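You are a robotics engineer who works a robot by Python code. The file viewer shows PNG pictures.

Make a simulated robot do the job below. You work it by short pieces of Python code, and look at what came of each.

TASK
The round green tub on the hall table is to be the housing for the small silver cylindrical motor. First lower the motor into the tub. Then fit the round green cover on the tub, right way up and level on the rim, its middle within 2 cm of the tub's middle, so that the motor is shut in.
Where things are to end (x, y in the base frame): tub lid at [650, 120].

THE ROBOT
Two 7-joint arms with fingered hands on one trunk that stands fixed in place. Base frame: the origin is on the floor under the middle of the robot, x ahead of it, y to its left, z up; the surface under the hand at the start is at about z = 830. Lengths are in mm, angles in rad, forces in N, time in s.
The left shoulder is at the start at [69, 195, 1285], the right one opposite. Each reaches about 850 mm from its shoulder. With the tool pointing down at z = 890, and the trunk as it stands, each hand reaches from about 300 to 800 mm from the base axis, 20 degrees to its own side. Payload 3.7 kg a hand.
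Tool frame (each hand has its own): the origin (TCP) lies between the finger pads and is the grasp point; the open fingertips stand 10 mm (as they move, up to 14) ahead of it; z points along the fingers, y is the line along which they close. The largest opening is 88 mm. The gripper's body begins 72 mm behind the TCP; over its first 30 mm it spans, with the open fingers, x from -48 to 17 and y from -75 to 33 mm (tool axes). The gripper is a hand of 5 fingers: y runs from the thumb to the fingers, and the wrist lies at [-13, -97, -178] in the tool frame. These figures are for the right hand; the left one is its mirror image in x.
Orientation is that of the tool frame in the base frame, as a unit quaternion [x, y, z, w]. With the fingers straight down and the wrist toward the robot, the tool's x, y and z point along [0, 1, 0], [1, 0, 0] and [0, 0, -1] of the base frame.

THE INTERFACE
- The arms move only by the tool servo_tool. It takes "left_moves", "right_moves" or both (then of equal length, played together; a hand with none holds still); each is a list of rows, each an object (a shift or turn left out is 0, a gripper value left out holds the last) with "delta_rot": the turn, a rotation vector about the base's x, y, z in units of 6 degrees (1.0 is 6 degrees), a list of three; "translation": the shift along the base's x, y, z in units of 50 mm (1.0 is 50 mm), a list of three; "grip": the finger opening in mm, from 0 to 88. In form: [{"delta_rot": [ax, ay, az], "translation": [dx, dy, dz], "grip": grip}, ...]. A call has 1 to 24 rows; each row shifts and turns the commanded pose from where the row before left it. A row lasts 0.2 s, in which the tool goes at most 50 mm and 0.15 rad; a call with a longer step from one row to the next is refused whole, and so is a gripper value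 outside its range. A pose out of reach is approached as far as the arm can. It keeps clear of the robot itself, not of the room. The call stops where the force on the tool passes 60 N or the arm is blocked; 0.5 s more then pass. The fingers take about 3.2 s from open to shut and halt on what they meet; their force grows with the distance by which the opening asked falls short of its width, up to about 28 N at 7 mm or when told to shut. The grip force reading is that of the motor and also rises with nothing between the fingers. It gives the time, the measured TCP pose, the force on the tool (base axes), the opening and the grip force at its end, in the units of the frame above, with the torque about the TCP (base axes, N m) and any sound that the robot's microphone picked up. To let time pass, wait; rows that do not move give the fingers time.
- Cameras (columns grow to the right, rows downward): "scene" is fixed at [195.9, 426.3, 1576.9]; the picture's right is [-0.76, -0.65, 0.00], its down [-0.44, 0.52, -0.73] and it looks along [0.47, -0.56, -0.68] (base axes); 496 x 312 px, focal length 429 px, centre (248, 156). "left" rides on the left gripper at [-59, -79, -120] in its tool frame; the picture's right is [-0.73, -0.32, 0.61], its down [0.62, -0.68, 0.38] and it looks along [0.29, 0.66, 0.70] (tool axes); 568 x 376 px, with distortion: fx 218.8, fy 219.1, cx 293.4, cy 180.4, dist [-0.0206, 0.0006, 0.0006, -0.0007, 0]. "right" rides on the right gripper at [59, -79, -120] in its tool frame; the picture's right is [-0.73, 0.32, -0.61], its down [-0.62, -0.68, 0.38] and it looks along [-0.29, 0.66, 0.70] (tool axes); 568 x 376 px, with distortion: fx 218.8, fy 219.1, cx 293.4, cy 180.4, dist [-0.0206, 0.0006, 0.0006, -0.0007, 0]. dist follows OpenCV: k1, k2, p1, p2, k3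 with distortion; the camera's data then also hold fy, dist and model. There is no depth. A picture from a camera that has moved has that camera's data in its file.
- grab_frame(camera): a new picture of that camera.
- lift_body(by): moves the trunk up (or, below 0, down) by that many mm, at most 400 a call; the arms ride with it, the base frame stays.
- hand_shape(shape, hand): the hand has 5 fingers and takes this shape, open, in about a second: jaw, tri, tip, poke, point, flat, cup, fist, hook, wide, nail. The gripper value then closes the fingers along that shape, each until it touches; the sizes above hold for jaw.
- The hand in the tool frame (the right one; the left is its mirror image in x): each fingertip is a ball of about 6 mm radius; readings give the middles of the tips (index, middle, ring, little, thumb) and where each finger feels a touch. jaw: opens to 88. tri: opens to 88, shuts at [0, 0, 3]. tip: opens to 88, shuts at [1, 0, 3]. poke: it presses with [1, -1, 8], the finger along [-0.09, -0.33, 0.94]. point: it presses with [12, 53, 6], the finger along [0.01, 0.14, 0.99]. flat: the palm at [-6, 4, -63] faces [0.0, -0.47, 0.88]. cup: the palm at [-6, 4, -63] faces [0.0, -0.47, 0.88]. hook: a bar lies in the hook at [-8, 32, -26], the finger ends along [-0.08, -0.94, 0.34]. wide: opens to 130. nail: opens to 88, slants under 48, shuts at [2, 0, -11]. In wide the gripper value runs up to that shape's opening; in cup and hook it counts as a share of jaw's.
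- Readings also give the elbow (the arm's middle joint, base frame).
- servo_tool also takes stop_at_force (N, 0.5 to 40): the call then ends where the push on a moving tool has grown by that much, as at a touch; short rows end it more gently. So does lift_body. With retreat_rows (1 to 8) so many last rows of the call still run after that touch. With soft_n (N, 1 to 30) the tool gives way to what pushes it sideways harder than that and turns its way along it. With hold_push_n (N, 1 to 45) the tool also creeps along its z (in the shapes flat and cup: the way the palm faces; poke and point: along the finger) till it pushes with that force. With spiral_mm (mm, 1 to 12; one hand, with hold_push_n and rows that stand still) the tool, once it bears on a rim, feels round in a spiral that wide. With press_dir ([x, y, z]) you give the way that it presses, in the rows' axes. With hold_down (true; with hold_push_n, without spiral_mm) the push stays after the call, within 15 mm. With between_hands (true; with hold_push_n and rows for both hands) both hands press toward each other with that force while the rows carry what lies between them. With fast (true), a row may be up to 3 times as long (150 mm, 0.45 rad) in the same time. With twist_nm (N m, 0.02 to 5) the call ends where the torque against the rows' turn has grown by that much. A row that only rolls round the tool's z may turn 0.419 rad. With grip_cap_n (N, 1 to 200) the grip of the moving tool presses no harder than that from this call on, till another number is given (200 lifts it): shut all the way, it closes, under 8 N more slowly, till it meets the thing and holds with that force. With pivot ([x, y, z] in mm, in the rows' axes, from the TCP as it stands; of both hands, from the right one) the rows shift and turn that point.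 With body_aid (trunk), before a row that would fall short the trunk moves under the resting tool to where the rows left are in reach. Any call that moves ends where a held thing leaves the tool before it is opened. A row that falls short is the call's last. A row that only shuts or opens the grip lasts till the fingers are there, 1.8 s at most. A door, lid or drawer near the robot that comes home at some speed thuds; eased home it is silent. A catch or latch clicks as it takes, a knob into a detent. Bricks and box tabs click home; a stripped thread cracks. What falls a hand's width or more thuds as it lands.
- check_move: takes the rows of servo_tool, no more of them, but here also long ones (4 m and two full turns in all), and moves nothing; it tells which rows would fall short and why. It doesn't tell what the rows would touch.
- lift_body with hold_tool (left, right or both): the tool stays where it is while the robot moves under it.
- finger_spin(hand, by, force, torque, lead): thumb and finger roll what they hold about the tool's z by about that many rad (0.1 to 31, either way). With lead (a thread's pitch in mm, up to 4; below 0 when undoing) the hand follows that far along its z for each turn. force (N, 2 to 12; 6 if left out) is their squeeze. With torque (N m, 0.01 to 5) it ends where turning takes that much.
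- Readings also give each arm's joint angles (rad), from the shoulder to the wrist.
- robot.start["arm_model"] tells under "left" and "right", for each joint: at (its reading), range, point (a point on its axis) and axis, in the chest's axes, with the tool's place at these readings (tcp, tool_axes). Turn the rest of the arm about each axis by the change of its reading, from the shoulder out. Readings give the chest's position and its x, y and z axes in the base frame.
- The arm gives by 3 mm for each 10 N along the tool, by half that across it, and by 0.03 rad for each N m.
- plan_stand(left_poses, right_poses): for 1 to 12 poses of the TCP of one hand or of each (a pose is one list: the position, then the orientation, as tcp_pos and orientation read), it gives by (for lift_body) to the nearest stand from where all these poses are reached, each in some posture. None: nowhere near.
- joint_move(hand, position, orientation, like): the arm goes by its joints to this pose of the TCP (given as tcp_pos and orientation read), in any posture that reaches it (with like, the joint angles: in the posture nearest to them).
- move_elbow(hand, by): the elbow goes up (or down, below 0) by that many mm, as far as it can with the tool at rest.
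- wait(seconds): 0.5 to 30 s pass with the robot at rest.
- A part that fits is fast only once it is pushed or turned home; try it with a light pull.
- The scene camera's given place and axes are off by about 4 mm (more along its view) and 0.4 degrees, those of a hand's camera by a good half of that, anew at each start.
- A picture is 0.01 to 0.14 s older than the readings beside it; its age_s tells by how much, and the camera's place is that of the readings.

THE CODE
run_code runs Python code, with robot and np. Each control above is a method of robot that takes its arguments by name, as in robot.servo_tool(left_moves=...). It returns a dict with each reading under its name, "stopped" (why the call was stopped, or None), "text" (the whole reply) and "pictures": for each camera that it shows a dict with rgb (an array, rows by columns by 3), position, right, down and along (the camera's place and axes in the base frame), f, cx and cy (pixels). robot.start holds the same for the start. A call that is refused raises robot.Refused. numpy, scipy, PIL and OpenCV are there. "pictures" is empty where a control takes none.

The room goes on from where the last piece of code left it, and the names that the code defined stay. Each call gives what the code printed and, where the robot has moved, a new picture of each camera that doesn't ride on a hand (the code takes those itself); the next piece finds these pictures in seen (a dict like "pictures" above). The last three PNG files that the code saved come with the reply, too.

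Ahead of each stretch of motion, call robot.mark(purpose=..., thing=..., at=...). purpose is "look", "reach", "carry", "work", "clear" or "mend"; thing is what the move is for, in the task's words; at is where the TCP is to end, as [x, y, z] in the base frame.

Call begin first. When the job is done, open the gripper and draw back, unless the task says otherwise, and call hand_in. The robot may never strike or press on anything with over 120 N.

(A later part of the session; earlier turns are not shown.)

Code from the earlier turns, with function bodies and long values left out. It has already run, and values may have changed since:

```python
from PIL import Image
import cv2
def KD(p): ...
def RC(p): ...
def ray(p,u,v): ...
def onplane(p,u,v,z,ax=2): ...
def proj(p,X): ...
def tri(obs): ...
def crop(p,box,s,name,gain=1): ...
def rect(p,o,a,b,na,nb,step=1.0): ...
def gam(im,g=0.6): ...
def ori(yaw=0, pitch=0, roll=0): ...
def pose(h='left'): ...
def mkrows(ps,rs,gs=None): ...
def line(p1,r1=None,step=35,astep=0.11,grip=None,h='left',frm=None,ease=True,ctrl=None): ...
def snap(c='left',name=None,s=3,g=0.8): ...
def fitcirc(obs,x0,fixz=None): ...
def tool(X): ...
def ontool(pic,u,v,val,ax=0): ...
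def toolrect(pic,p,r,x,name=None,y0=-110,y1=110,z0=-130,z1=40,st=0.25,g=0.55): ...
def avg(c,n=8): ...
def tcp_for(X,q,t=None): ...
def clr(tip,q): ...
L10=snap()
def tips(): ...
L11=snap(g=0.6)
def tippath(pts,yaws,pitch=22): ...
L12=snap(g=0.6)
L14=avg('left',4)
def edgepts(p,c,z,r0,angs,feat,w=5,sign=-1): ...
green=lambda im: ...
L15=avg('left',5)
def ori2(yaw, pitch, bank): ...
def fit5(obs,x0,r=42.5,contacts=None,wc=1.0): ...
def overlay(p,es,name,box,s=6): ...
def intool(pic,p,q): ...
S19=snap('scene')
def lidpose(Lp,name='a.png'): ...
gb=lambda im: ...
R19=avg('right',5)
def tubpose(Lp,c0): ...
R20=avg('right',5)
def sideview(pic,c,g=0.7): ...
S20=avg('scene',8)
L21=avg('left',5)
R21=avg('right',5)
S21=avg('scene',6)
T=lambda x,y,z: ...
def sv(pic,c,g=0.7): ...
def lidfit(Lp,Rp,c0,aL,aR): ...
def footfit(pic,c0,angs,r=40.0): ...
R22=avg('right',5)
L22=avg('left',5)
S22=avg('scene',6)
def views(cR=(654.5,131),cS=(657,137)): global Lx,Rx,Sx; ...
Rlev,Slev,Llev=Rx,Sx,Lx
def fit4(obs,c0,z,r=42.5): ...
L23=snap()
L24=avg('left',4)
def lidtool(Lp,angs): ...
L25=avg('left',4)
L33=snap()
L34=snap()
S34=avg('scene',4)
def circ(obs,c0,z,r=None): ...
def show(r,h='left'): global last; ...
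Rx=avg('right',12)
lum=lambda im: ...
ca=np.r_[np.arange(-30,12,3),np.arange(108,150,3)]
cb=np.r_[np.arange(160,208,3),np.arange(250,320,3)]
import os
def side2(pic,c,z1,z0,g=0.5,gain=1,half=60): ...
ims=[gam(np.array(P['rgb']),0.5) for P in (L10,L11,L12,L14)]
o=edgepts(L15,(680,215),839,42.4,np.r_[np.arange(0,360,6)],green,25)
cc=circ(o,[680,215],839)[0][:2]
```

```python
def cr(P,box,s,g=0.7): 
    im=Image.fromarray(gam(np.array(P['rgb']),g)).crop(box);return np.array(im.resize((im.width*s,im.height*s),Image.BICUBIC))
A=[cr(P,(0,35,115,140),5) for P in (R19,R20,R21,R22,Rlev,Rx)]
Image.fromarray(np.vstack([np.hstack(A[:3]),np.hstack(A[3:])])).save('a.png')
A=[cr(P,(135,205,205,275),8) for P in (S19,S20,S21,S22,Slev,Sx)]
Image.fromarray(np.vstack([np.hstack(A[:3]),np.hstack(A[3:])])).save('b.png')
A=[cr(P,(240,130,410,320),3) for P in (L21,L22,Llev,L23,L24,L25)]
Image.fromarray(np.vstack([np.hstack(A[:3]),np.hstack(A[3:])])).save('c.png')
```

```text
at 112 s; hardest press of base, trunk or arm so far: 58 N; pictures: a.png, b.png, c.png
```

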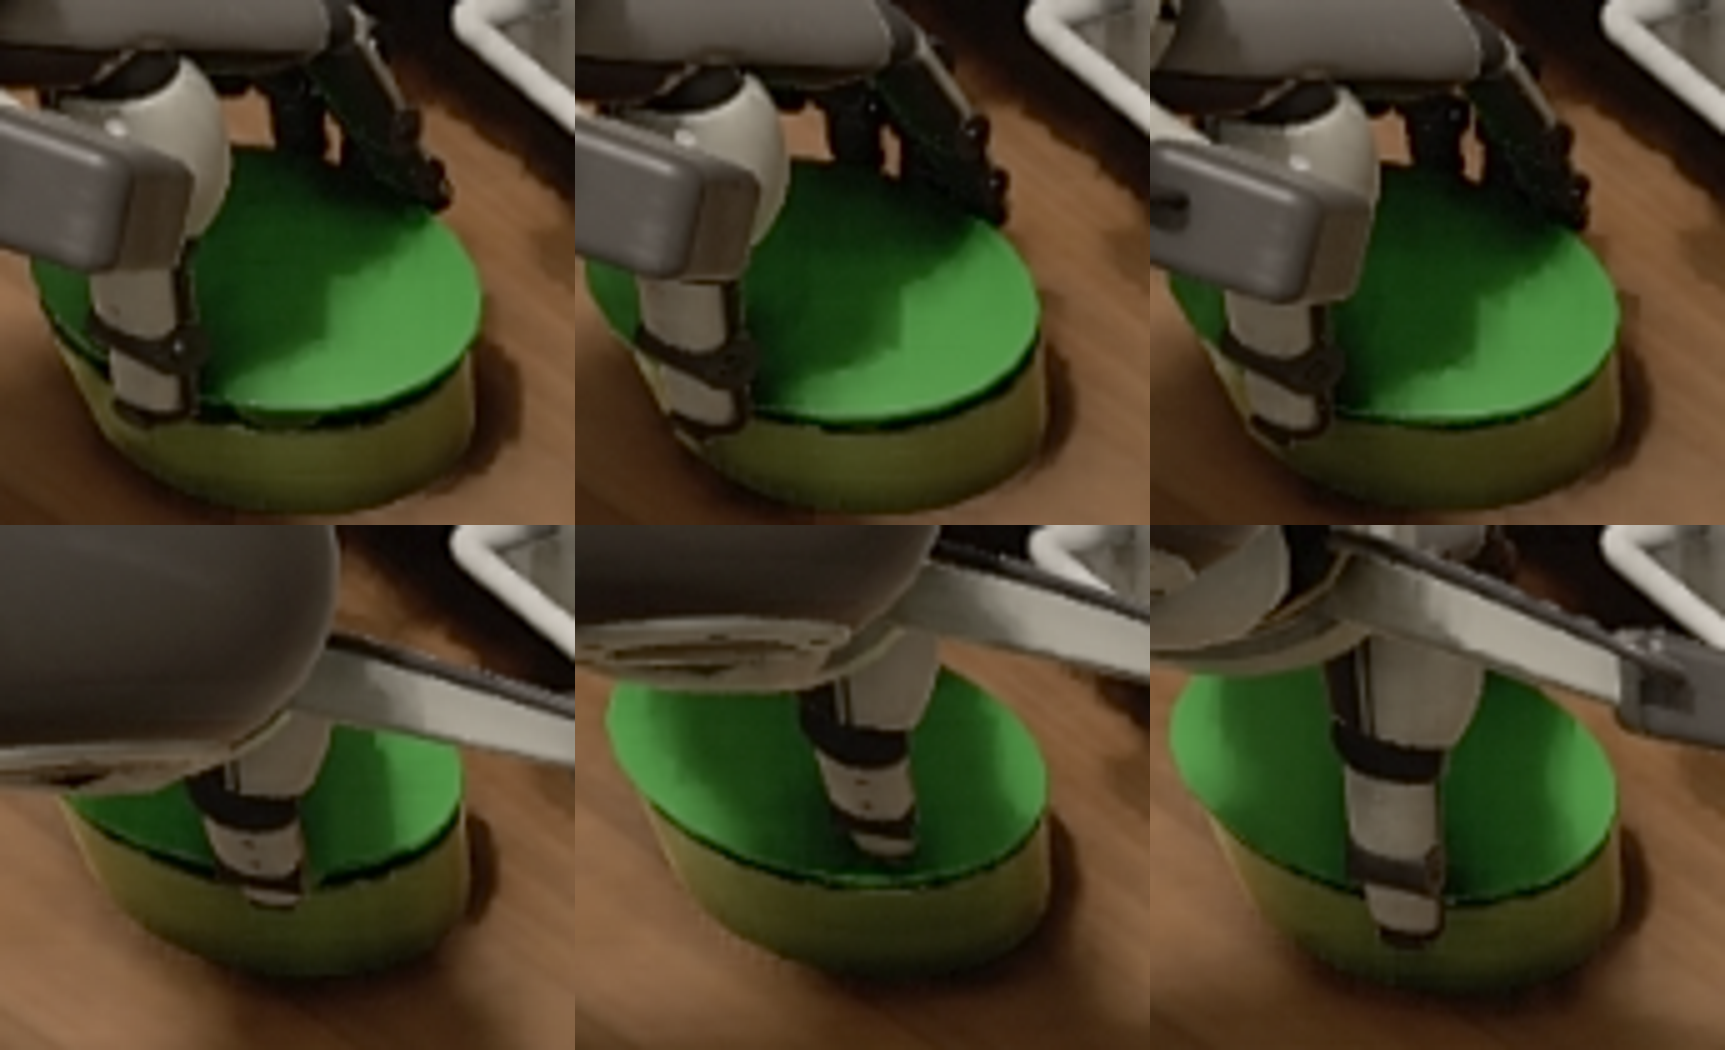

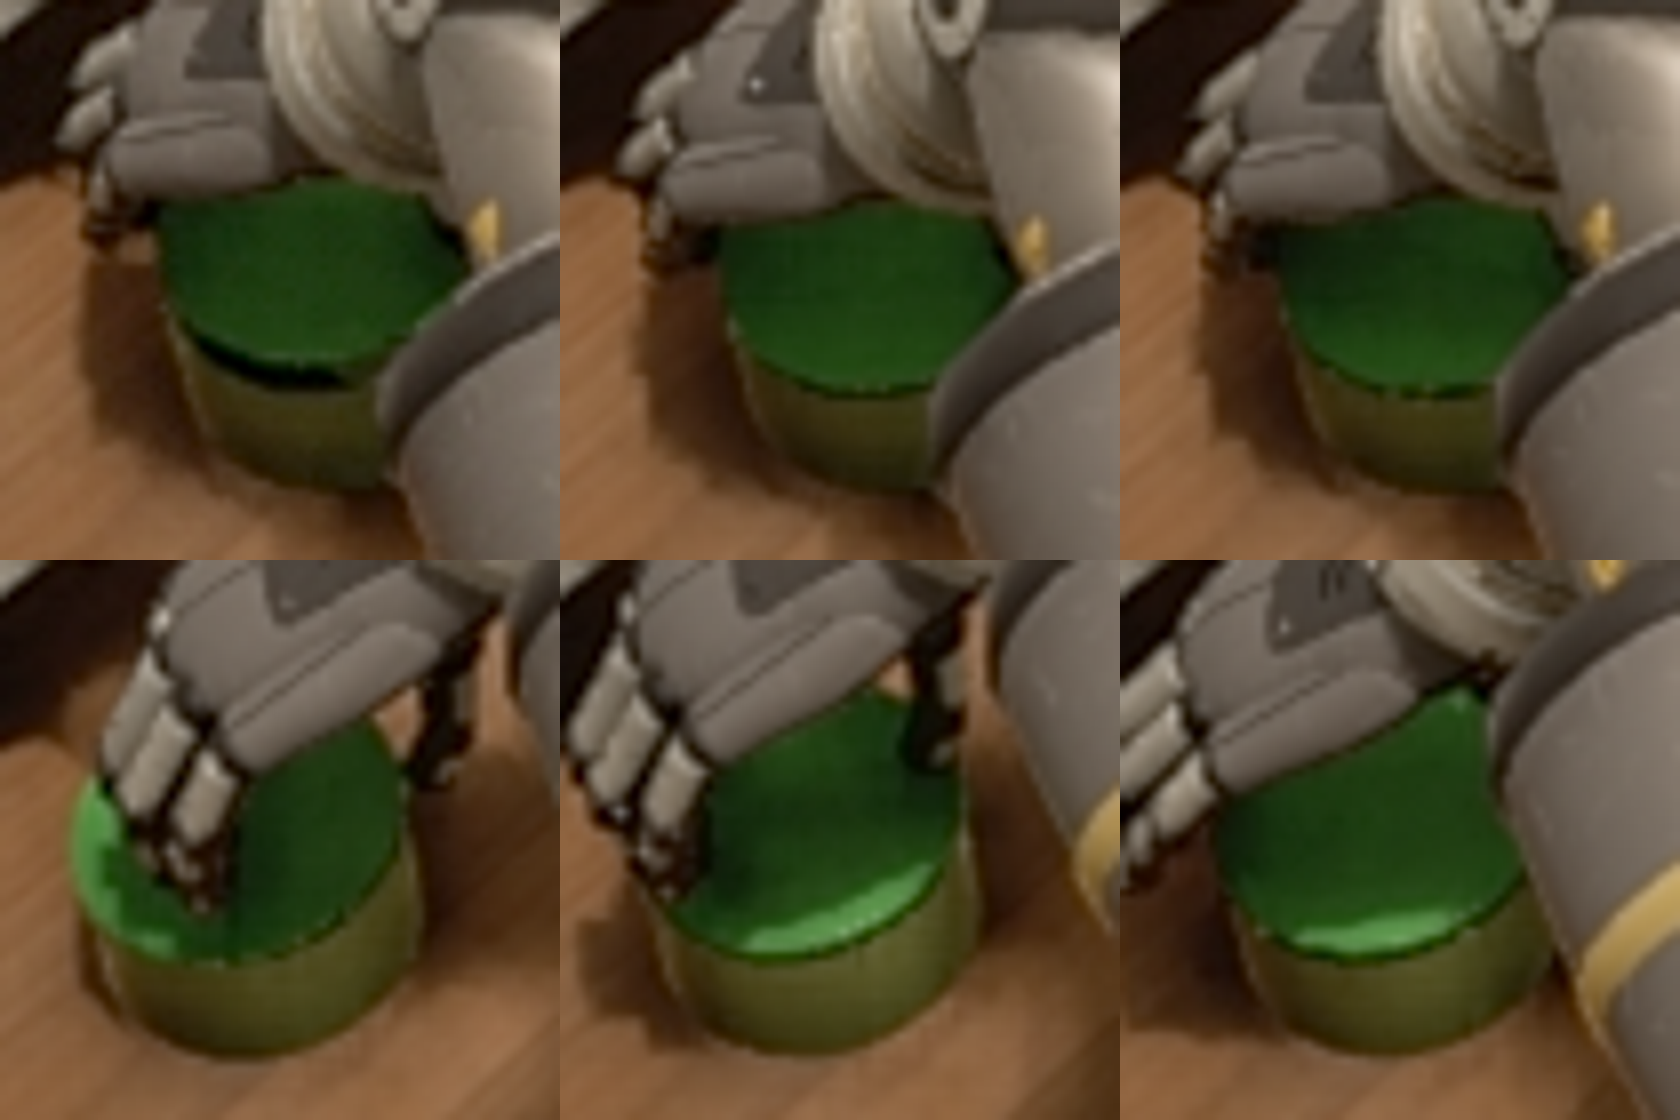

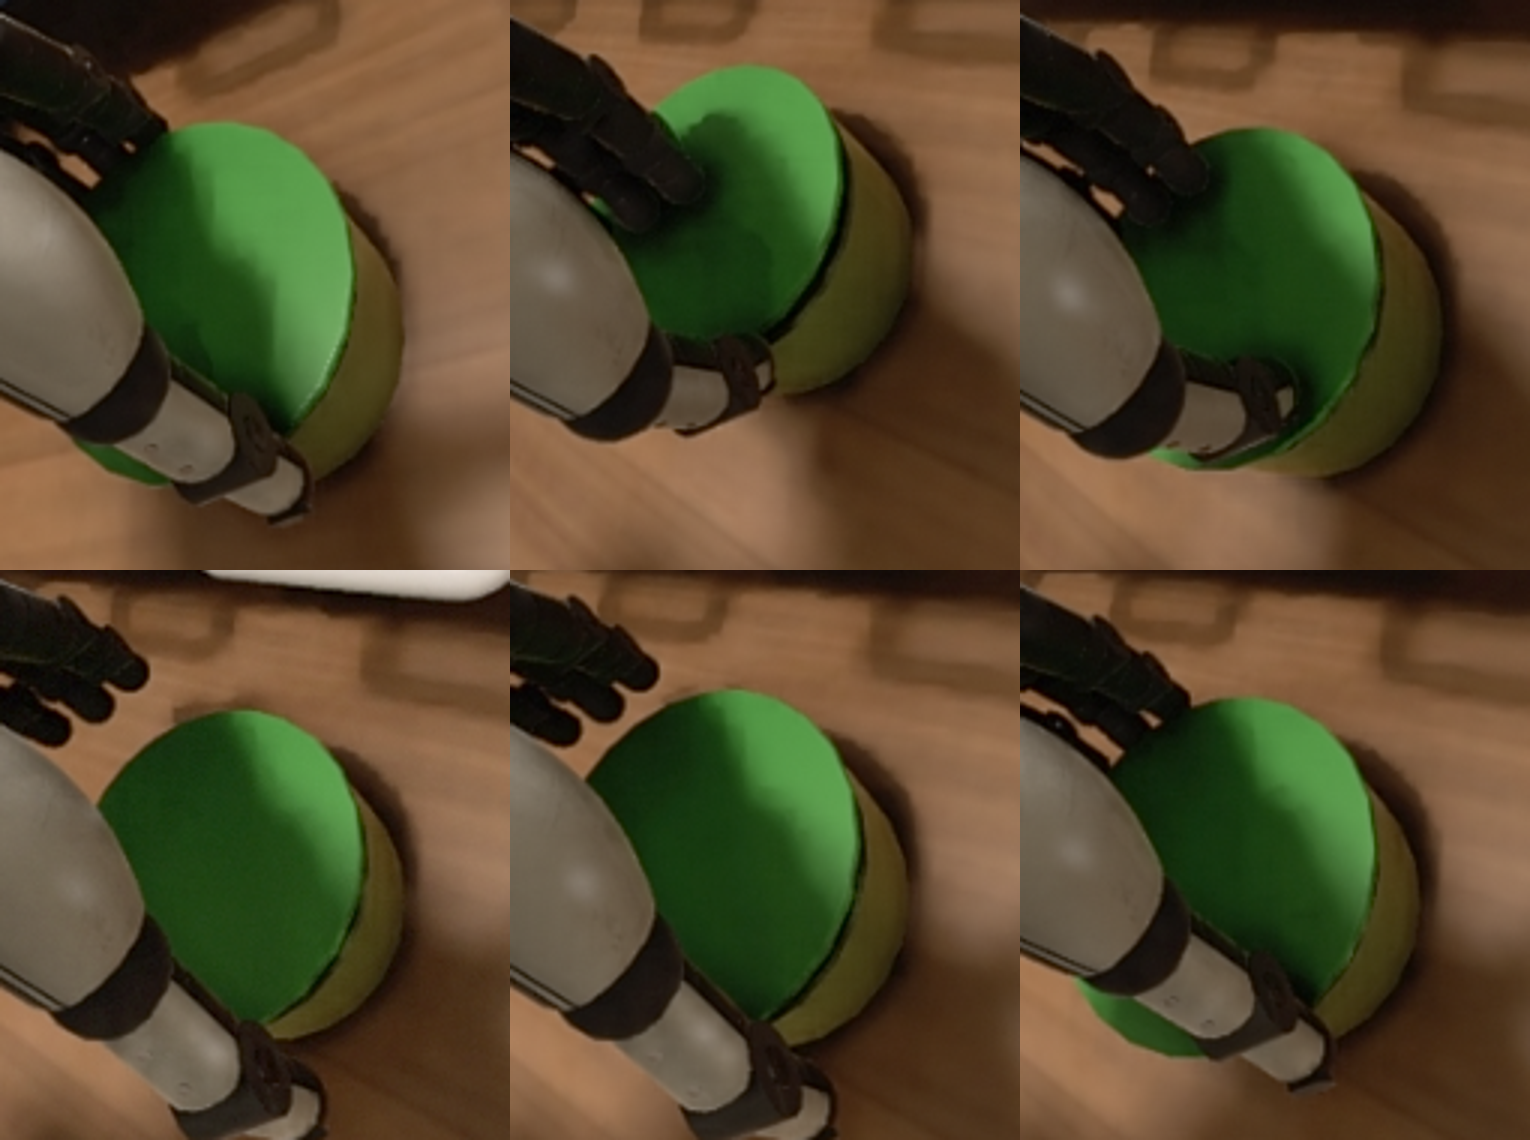

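```python
Rset=Rx;Sset=Sx;Lset=Lx
robot.mark(purpose='work',thing='round green cover',at=[655.6,124.9,885])
r=robot.servo_tool(left_moves=[T(0,0,6),T(-1,-0.3,8),T(-1.6,-0.5,4),{**T(-1,-0.3,1),'grip':46},{'grip':46}]);show(r)
print(tips());print(pose()[1].as_matrix())
views((654.5,129),(656,132))
o3=edgepts(Rx,(652,127),881,42.4,np.r_[ca,cb],green,9);print('cover R',circ(o3,[654,129],881))
```

```text
time: 113.1
left_tcp_pos: [657.1, 124.5, 898.1]
left_orientation: [0.423, 0.906, -0.024, 0.013]
left_wrist_force: [-0.3, -0.4, 0.1]
left_wrist_torque: [0.04, 0.0, -0.01]
left_finger_gap: 62.3
left_gripper_force: 0.1
left_shape: wide
left_fingertips: [[-5.2, 34.1, 2.4], [8.6, 32.5, 3.2], [23.2, 34.5, 0.0], [34.7, 32.0, -10.0], [0.4, -39.4, 2.0]]
left_joint angles: [0.791, 0.161, -0.611, 1.347, -0.065, -1.59, 1.192]
left_elbow: [311.2, 231.2, 1021.1]
left joints allow a turn about the tool's z of: [2.443, -1.222]
hardest press of base, trunk or arm so far: 58 N
stops so far: 2
[[686.591 142.253 894.824]
 [676.507 151.747 893.472]
 [668.657 164.379 895.963]
 [659.325 172.124 905.525]
 [626.641  99.435 897.365]]
[[-0.642  0.767  0.003]
 [ 0.765  0.641 -0.054]
 [-0.044 -0.032 -0.999]]
side dir [ 0.819 -0.573  0.   ] dist 291.17961810538867
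side dir [-0.539 -0.842  0.   ] dist 546.1725917693051
cover R (array([651.956, 127.269,  42.317]), np.float64(0.3138518851331641))
at 114 s; hardest press of base, trunk or arm so far: 58 N; pictures: scene, a.png, b.png, c.png
```

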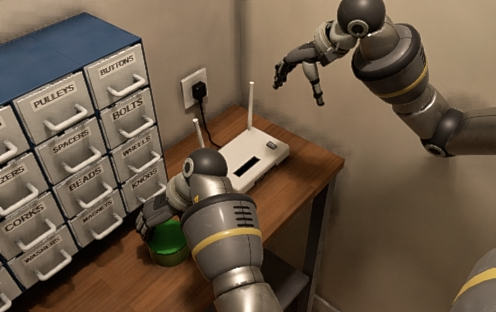

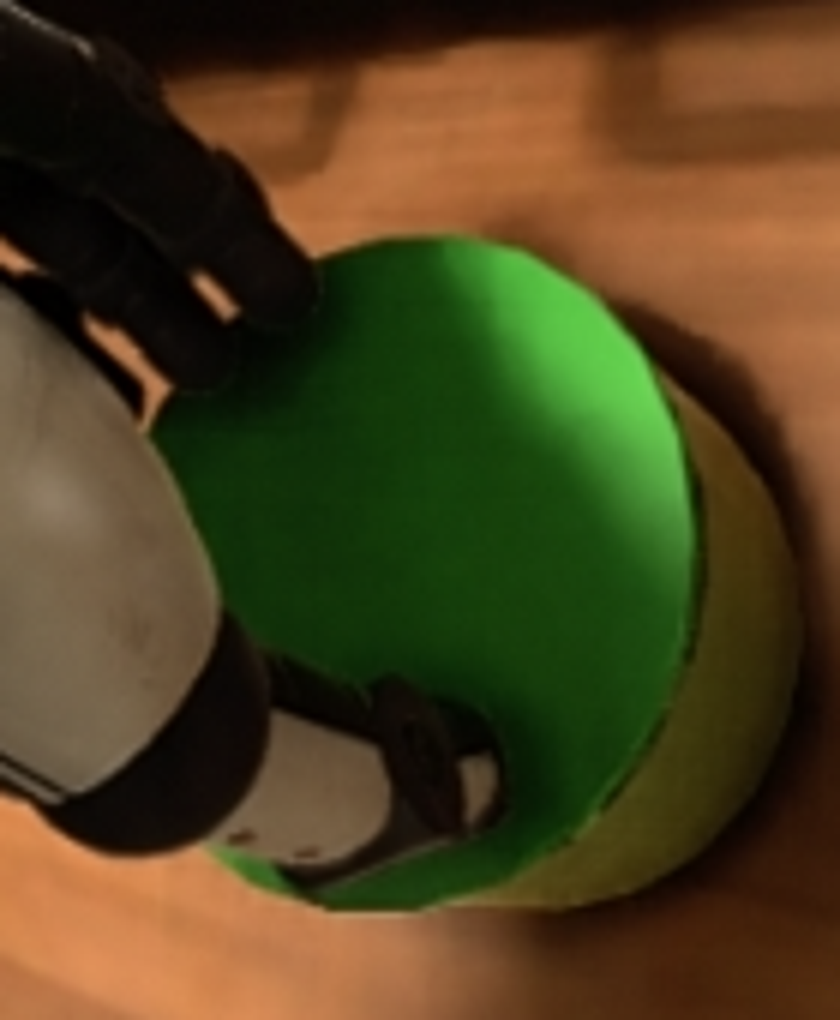

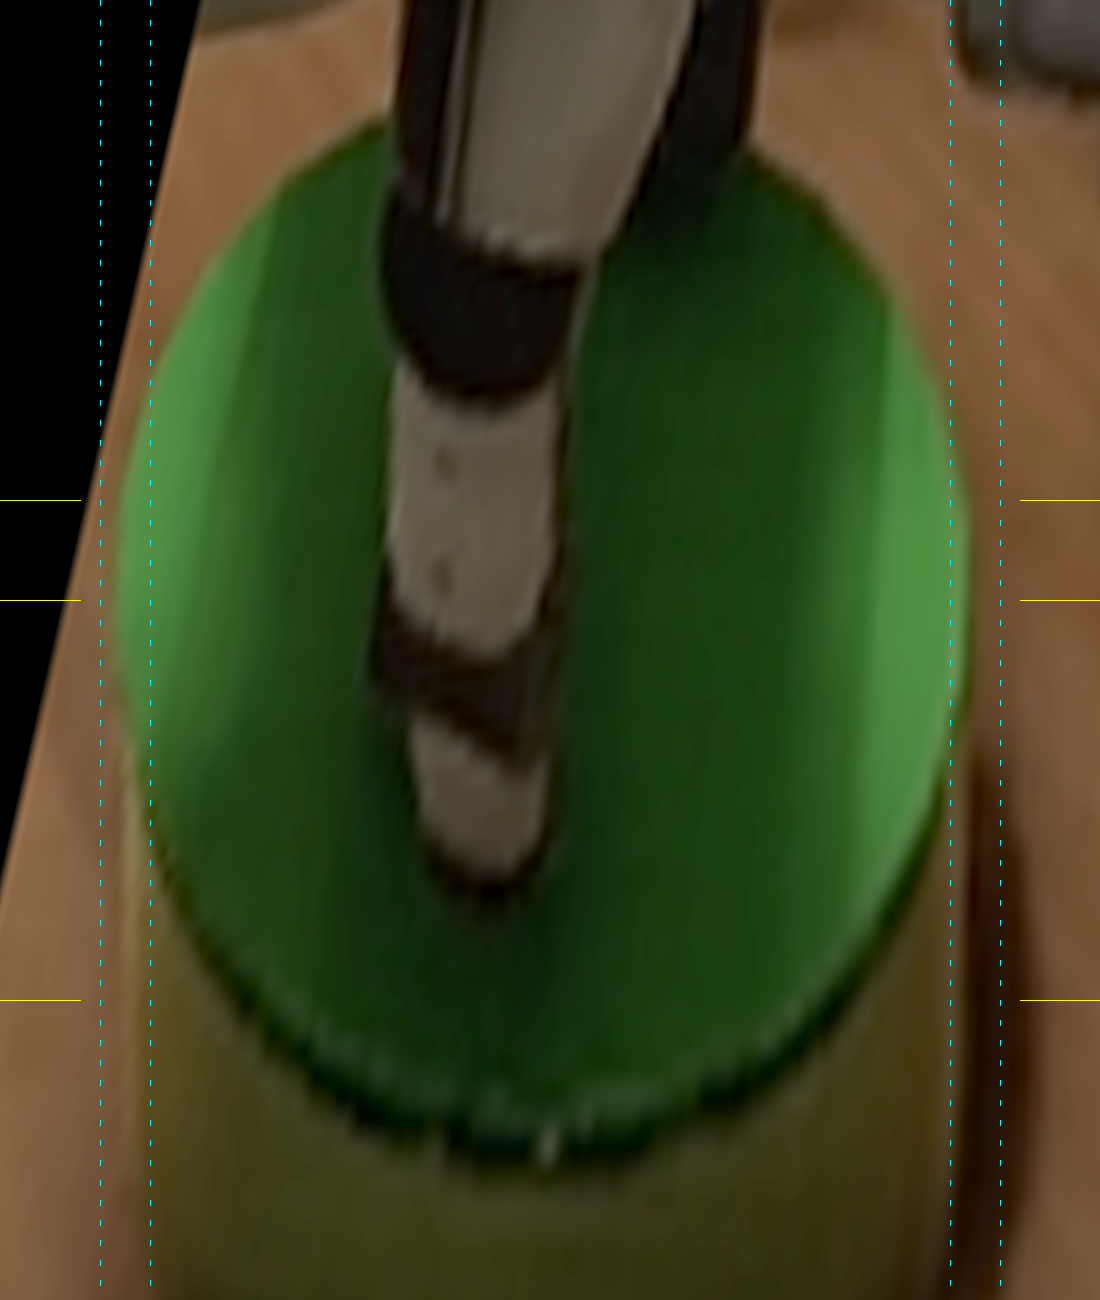

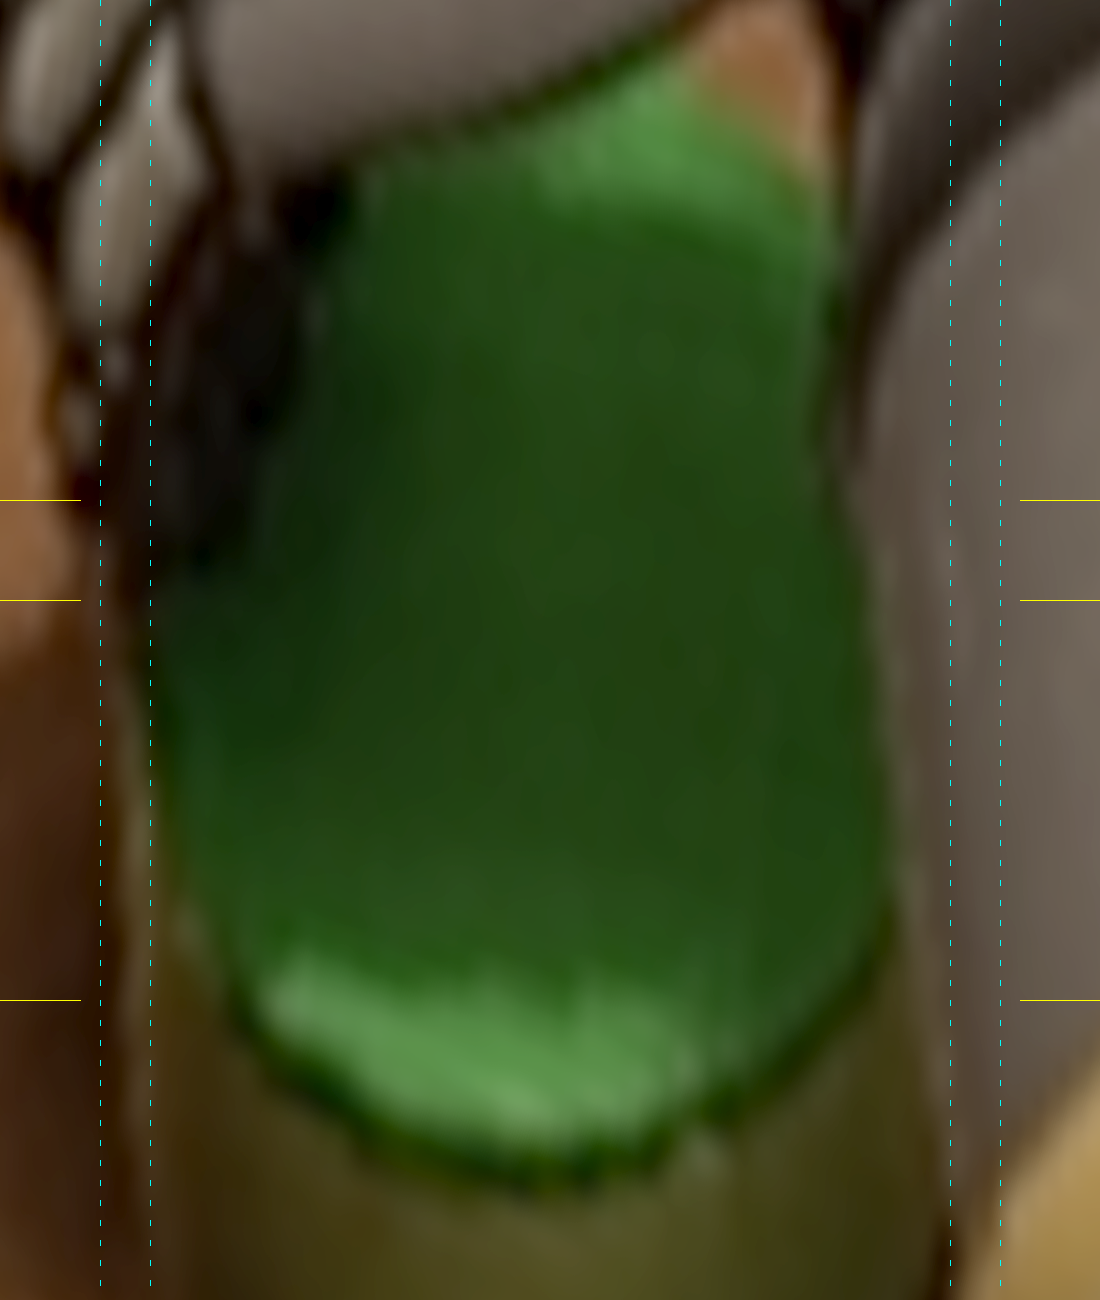

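```python
rows=line([655.4,125.4,892.5],ori2(40,1,0.5),step=4,astep=0.04,grip=46)+[T(0,0,-2)]*4
r=robot.servo_tool(left_moves=rows,stop_at_force=3);show(r);print(tips())
if r['stopped'] and pose()[0][2]>880:
    r=robot.servo_tool(left_moves=[{}]*8,hold_push_n=38,press_dir=[0,0,-1]);show(r);print(tips())
views((654.5,129),(656,132))
o3=edgepts(Rx,(651,125),881,42.4,np.r_[ca,cb],green,9);print('cover R',circ(o3,[654,129],881))
```

```text
time: 115.2
left_tcp_pos: [654.6, 125.0, 889.3]
left_orientation: [0.422, 0.906, 0.004, 0.009]
left_wrist_force: [0.7, 0.1, -0.7]
left_wrist_torque: [0.0, 0.02, 0.01]
left_finger_gap: 46.4
left_gripper_force: 0.1
left_shape: wide
left_fingertips: [[-5.1, 27.7, 3.1], [9.3, 29.1, 3.5], [22.5, 28.5, 0.1], [35.1, 32.0, -10.4], [-0.4, -30.3, 3.4]]
left_touch: [-, -, -, -, [-2.5, -34.1, 10.1]]
left_joint angles: [0.782, 0.157, -0.644, 1.333, -0.117, -1.583, 1.21]
left_elbow: [307.6, 227.0, 1016.5]
left joints allow a turn about the tool's z of: [2.618, -1.047]
hardest press of base, trunk or arm so far: 58 N
stops so far: 2
stopped in row 5 (left hand): the force on the tool changed by as much as was asked; the commanded pose now lies on the row's line, as far along as the tool got
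[[679.142 138.918 886.678]
 [670.958 150.842 886.113]
 [661.94  160.562 889.332]
 [656.306 172.463 899.719]
 [631.734 105.196 885.456]]
time: 117.3
left_tcp_pos: [657.0, 123.3, 889.8]
left_orientation: [0.426, 0.905, -0.003, 0.014]
left_wrist_force: [-2.2, 2.5, 38.5]
left_mean force: [-2.28, 1.67, 29.3]
left_wrist_torque: [-0.45, 0.74, -0.05]
left_finger_gap: 47.4
left_gripper_force: 7.0
left_shape: wide
left_fingertips: [[-4.6, 29.0, 3.4], [8.9, 28.0, 2.8], [22.5, 28.5, 0.1], [35.1, 32.0, -10.4], [2.2, -31.5, 3.3]]
left_touch: [-, [10.4, 26.6, 9.8], -, -, [-1.0, -34.4, 9.7]]
left_joint angles: [0.785, 0.148, -0.632, 1.307, -0.11, -1.553, 1.203]
left_elbow: [309.6, 228.5, 1020.7]
left joints allow a turn about the tool's z of: [2.443, -1.047]
hardest press of base, trunk or arm so far: 58 N
stops so far: 2
[[682.355 138.178 886.718]
 [672.972 147.952 886.935]
 [664.634 158.796 889.258]
 [659.067 170.916 899.425]
 [631.4   104.863 886.235]]
side dir [ 0.813 -0.582  0.   ] dist 292.15365820061197
side dir [-0.539 -0.842  0.   ] dist 546.1725917693051
cover R (array([650.381, 126.905,  42.077]), np.float64(0.2834305325583627))
at 117 s; hardest press of base, trunk or arm so far: 58 N; pictures: scene, a.png, b.png, c.png
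```

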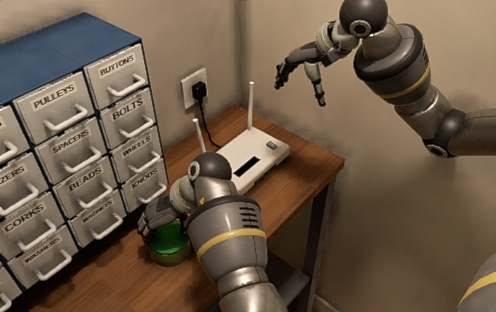

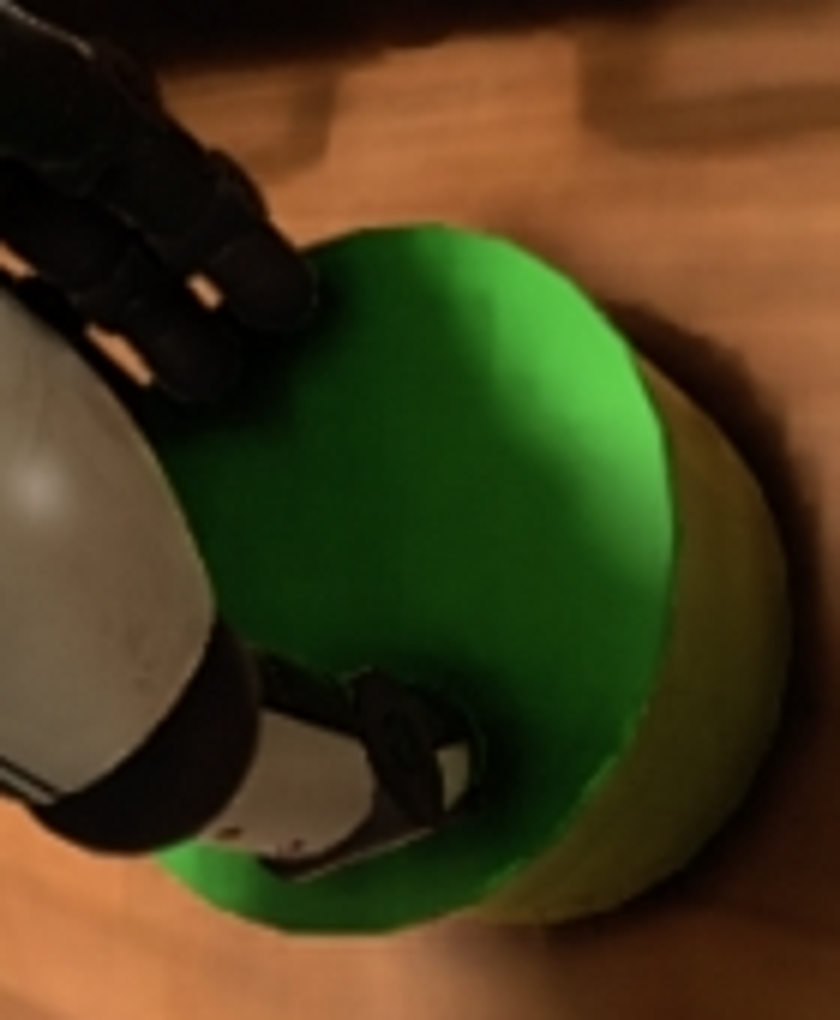

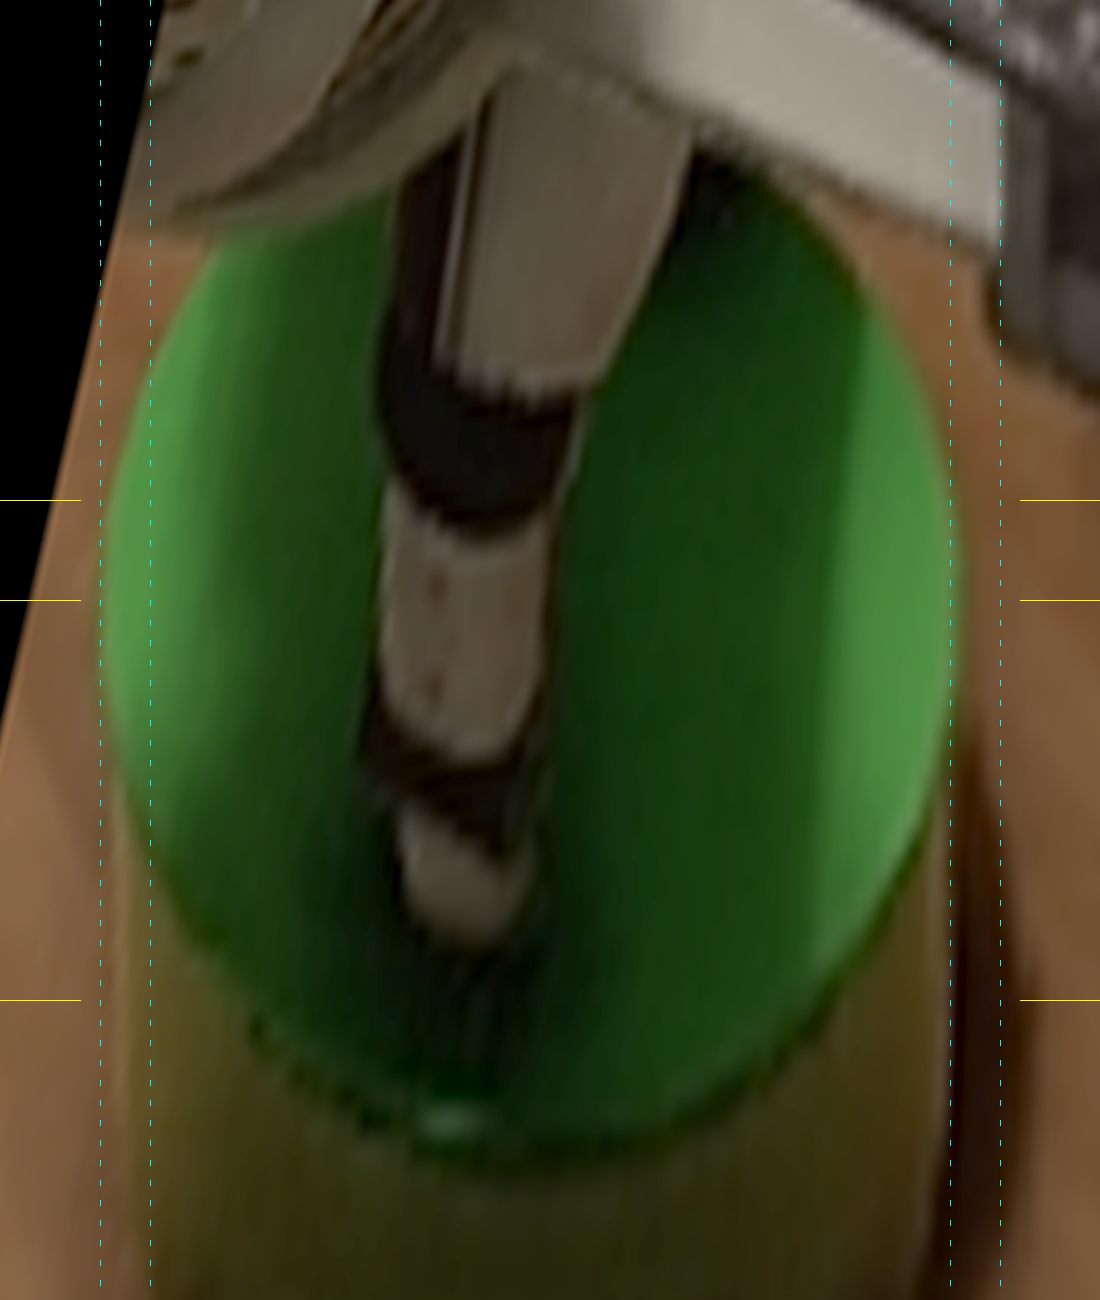

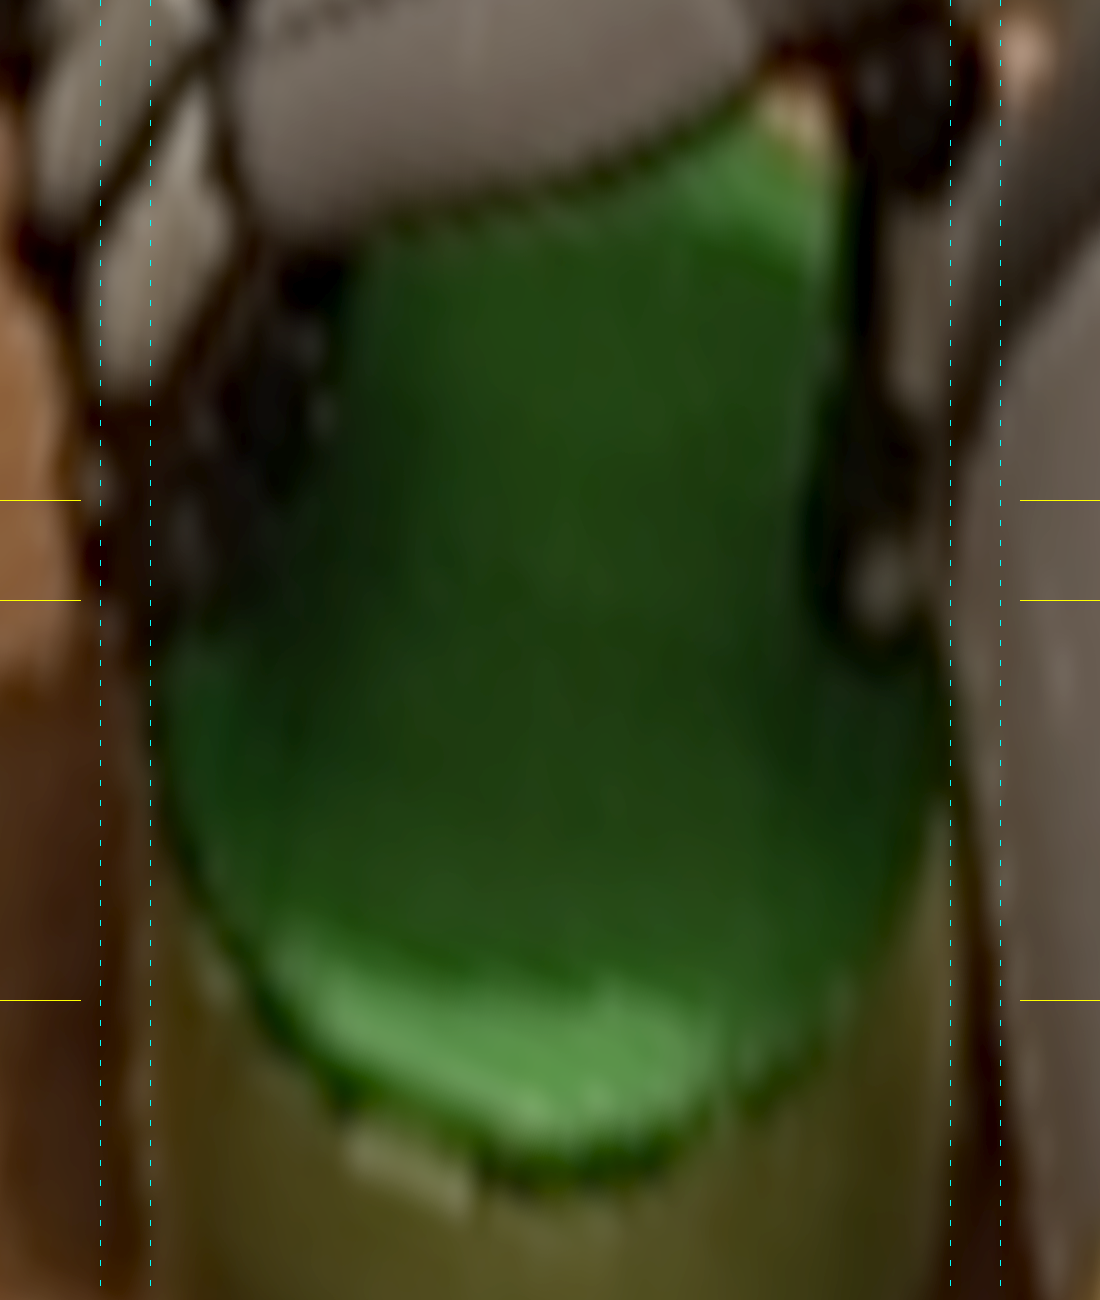

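```python
Sx=avg('scene',16);Lx=avg('left',8);Rx=avg('right',10)
Rp,Sp,Lp=Rx,Sx,Lx
aL=np.r_[np.arange(160,200,4),np.arange(240,360,4),np.arange(0,16,4)]
for nm,P in (('set',Lset),('press',Lp)):
    a=edgepts(P,(654,126),880,42.4,aL if nm=='press' else np.r_[np.arange(250,360,4),np.arange(0,80,4),165,169],green,6)
    x,e=fit5(a,[654,126,880,0,0]);print(nm,x,e,'foot',footfit(P,(655,126),np.arange(245,315,4))[:2])
overlay(Lp,a,'a.png',(260,150,400,310),6)
for nm,P in (('set',Sset),('press',Sp)):
    a=edgepts(P,(656,132),875,42.4,np.arange(80,195,4),green,6);print(nm,'S cover',circ(a,[656,132],875,41.9))
    f=edgepts(P,(656,132),827,41.3,np.arange(75,185,4),gb,6);print('  foot',circ(f,[656,132],827,41.3))
overlay(Sp,a+f,'b.png',(135,205,205,275),12)
f=edgepts(S34,(656,132),827,41.3,np.arange(75,215,4),gb,6);print('S34 foot',circ(f,[656,132],827,41.3))
a=edgepts(S34,(656,132),867,39,np.arange(70,240,4),lum,5,sign=1);print('S34 rim inner',circ(a,[656,132],867))
overlay(S34,a+f,'c.png',(135,205,205,275),12)
```

```text
set [652.915 125.617 880.304   0.061  -0.045] 0.7239985189784391 foot (array([654.297, 125.37 ]), np.float64(0.18163864780808806))
press [652.591 125.146 877.834  -0.004   0.021] 0.21323797605100892 foot (array([653.912, 124.616]), np.float64(0.5400001091469709))
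set S cover (array([655.395, 133.229]), np.float64(0.40863958542836887))
  foot (array([658.921, 130.583]), np.float64(1.0104482258069216))
press S cover (array([654.732, 131.628]), np.float64(0.37018178886729))
  foot (array([658.86 , 130.067]), np.float64(0.9775498670299988))
S34 foot (array([659.698, 130.404]), np.float64(0.9370695430260927))
S34 rim inner (array([657.901, 131.801,  39.198]), np.float64(1.5576400141988702))
at 117 s; hardest press of base, trunk or arm so far: 58 N; pictures: a.png, b.png, c.png
```

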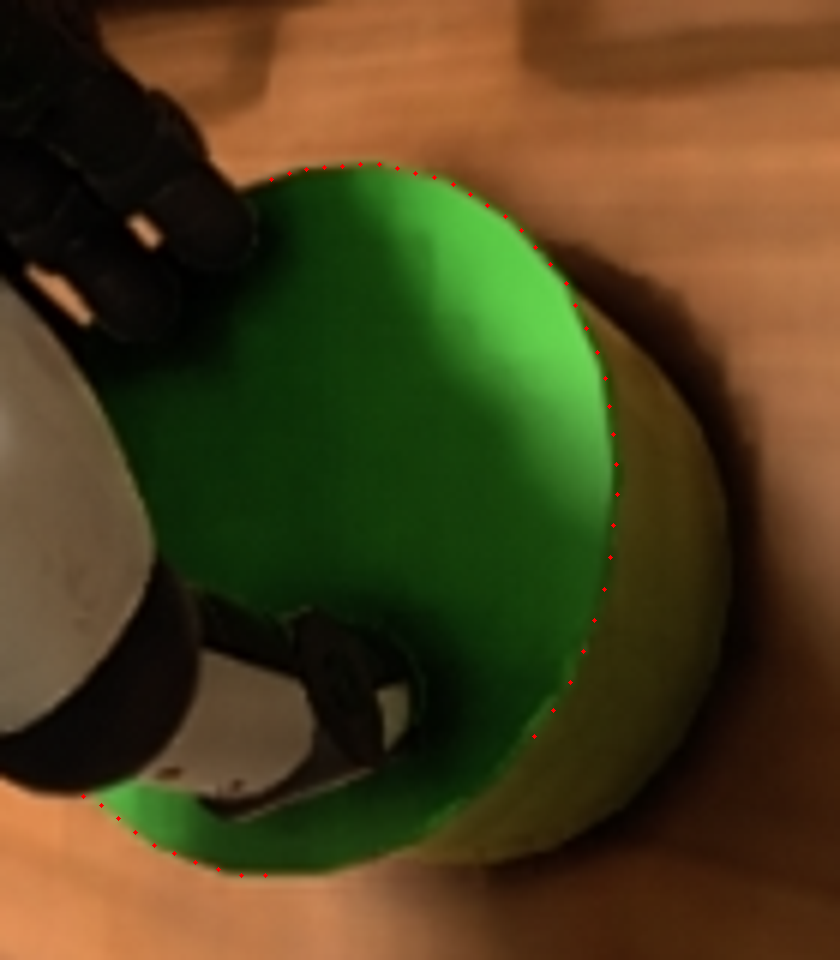

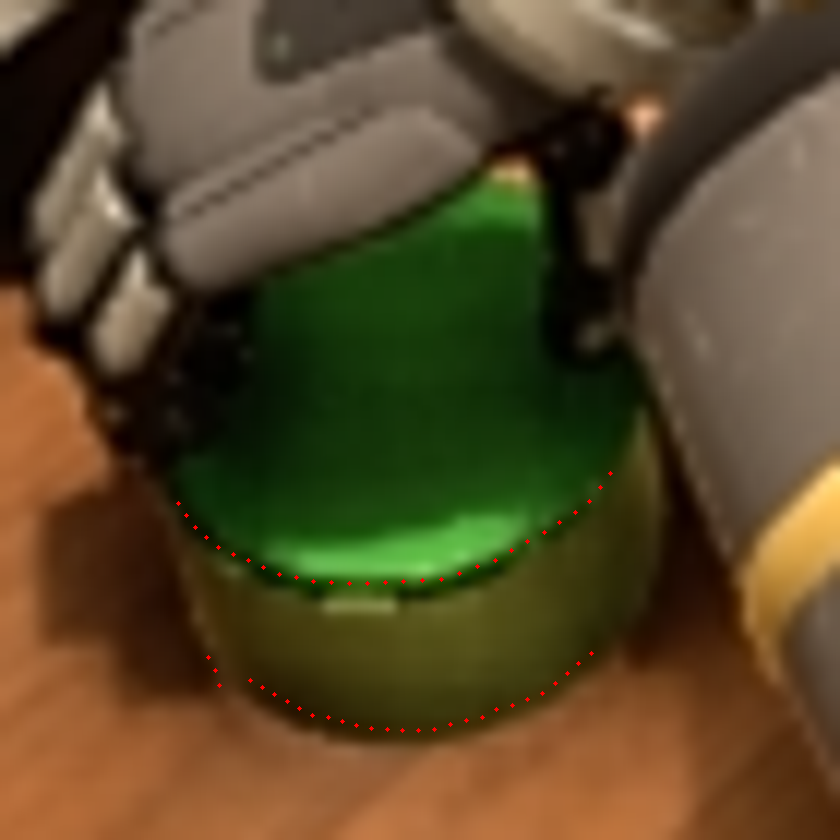

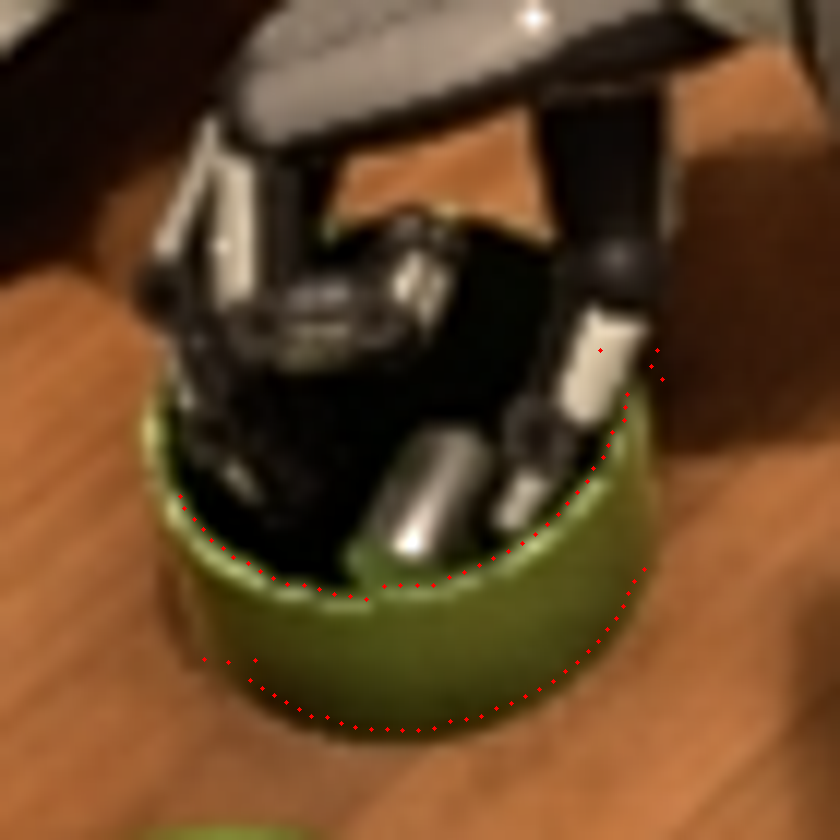

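```python
robot.mark(purpose='clear',thing='round green cover',at=[515,100,965])
r=robot.servo_tool(left_moves=[T(0,0,4),T(0,0,6),T(0,0,7),T(-2,0,7),T(-4,0,4)]);show(r);print(tips())
views((654.5,129),(656,132))
o3=edgepts(Rx,(651,125),881,42.4,np.r_[ca,cb],green,9);print('cover R',circ(o3,[654,129],881))
a=edgepts(Sx,(656,132),875,42.4,np.arange(80,195,4),green,6);print('S cover',circ(a,[656,132],875,41.9))
```

```text
time: 118.8
left_tcp_pos: [648.3, 123.3, 894.6]
left_orientation: [0.422, 0.906, 0.007, 0.008]
left_wrist_force: [0.1, 0.2, -0.1]
left_wrist_torque: [-0.01, 0.0, -0.02]
left_finger_gap: 44.4
left_gripper_force: 0.0
left_shape: wide
left_fingertips: [[-5.1, 28.1, 3.2], [8.8, 28.9, 3.6], [22.5, 29.8, -0.5], [35.9, 31.6, -10.4], [-0.9, -29.1, 2.0]]
left_joint angles: [0.764, 0.155, -0.634, 1.374, -0.134, -1.609, 1.201]
left_elbow: [303.8, 225.9, 1012.4]
left joints allow a turn about the tool's z of: [2.618, -1.222]
hardest press of base, trunk or arm so far: 58 N
stops so far: 2
stopped in row 5 (left hand): the held thing left the tool; the commanded pose is now the measured one
[[673.151 137.494 891.991]
 [664.829 148.652 891.487]
 [656.62  159.694 895.486]
 [649.174 171.051 905.304]
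 [626.65  103.9   892.042]]
side dir [ 0.82  -0.573  0.   ] dist 291.6220327753032
side dir [-0.539 -0.842  0.   ] dist 546.1725917693051
cover R (array([649.328, 124.929,  40.256]), np.float64(1.4412841212744407))
S cover (array([655.474, 133.645]), np.float64(0.3558134070458224))
at 119 s; hardest press of base, trunk or arm so far: 58 N; pictures: scene, a.png, b.png, c.png
```

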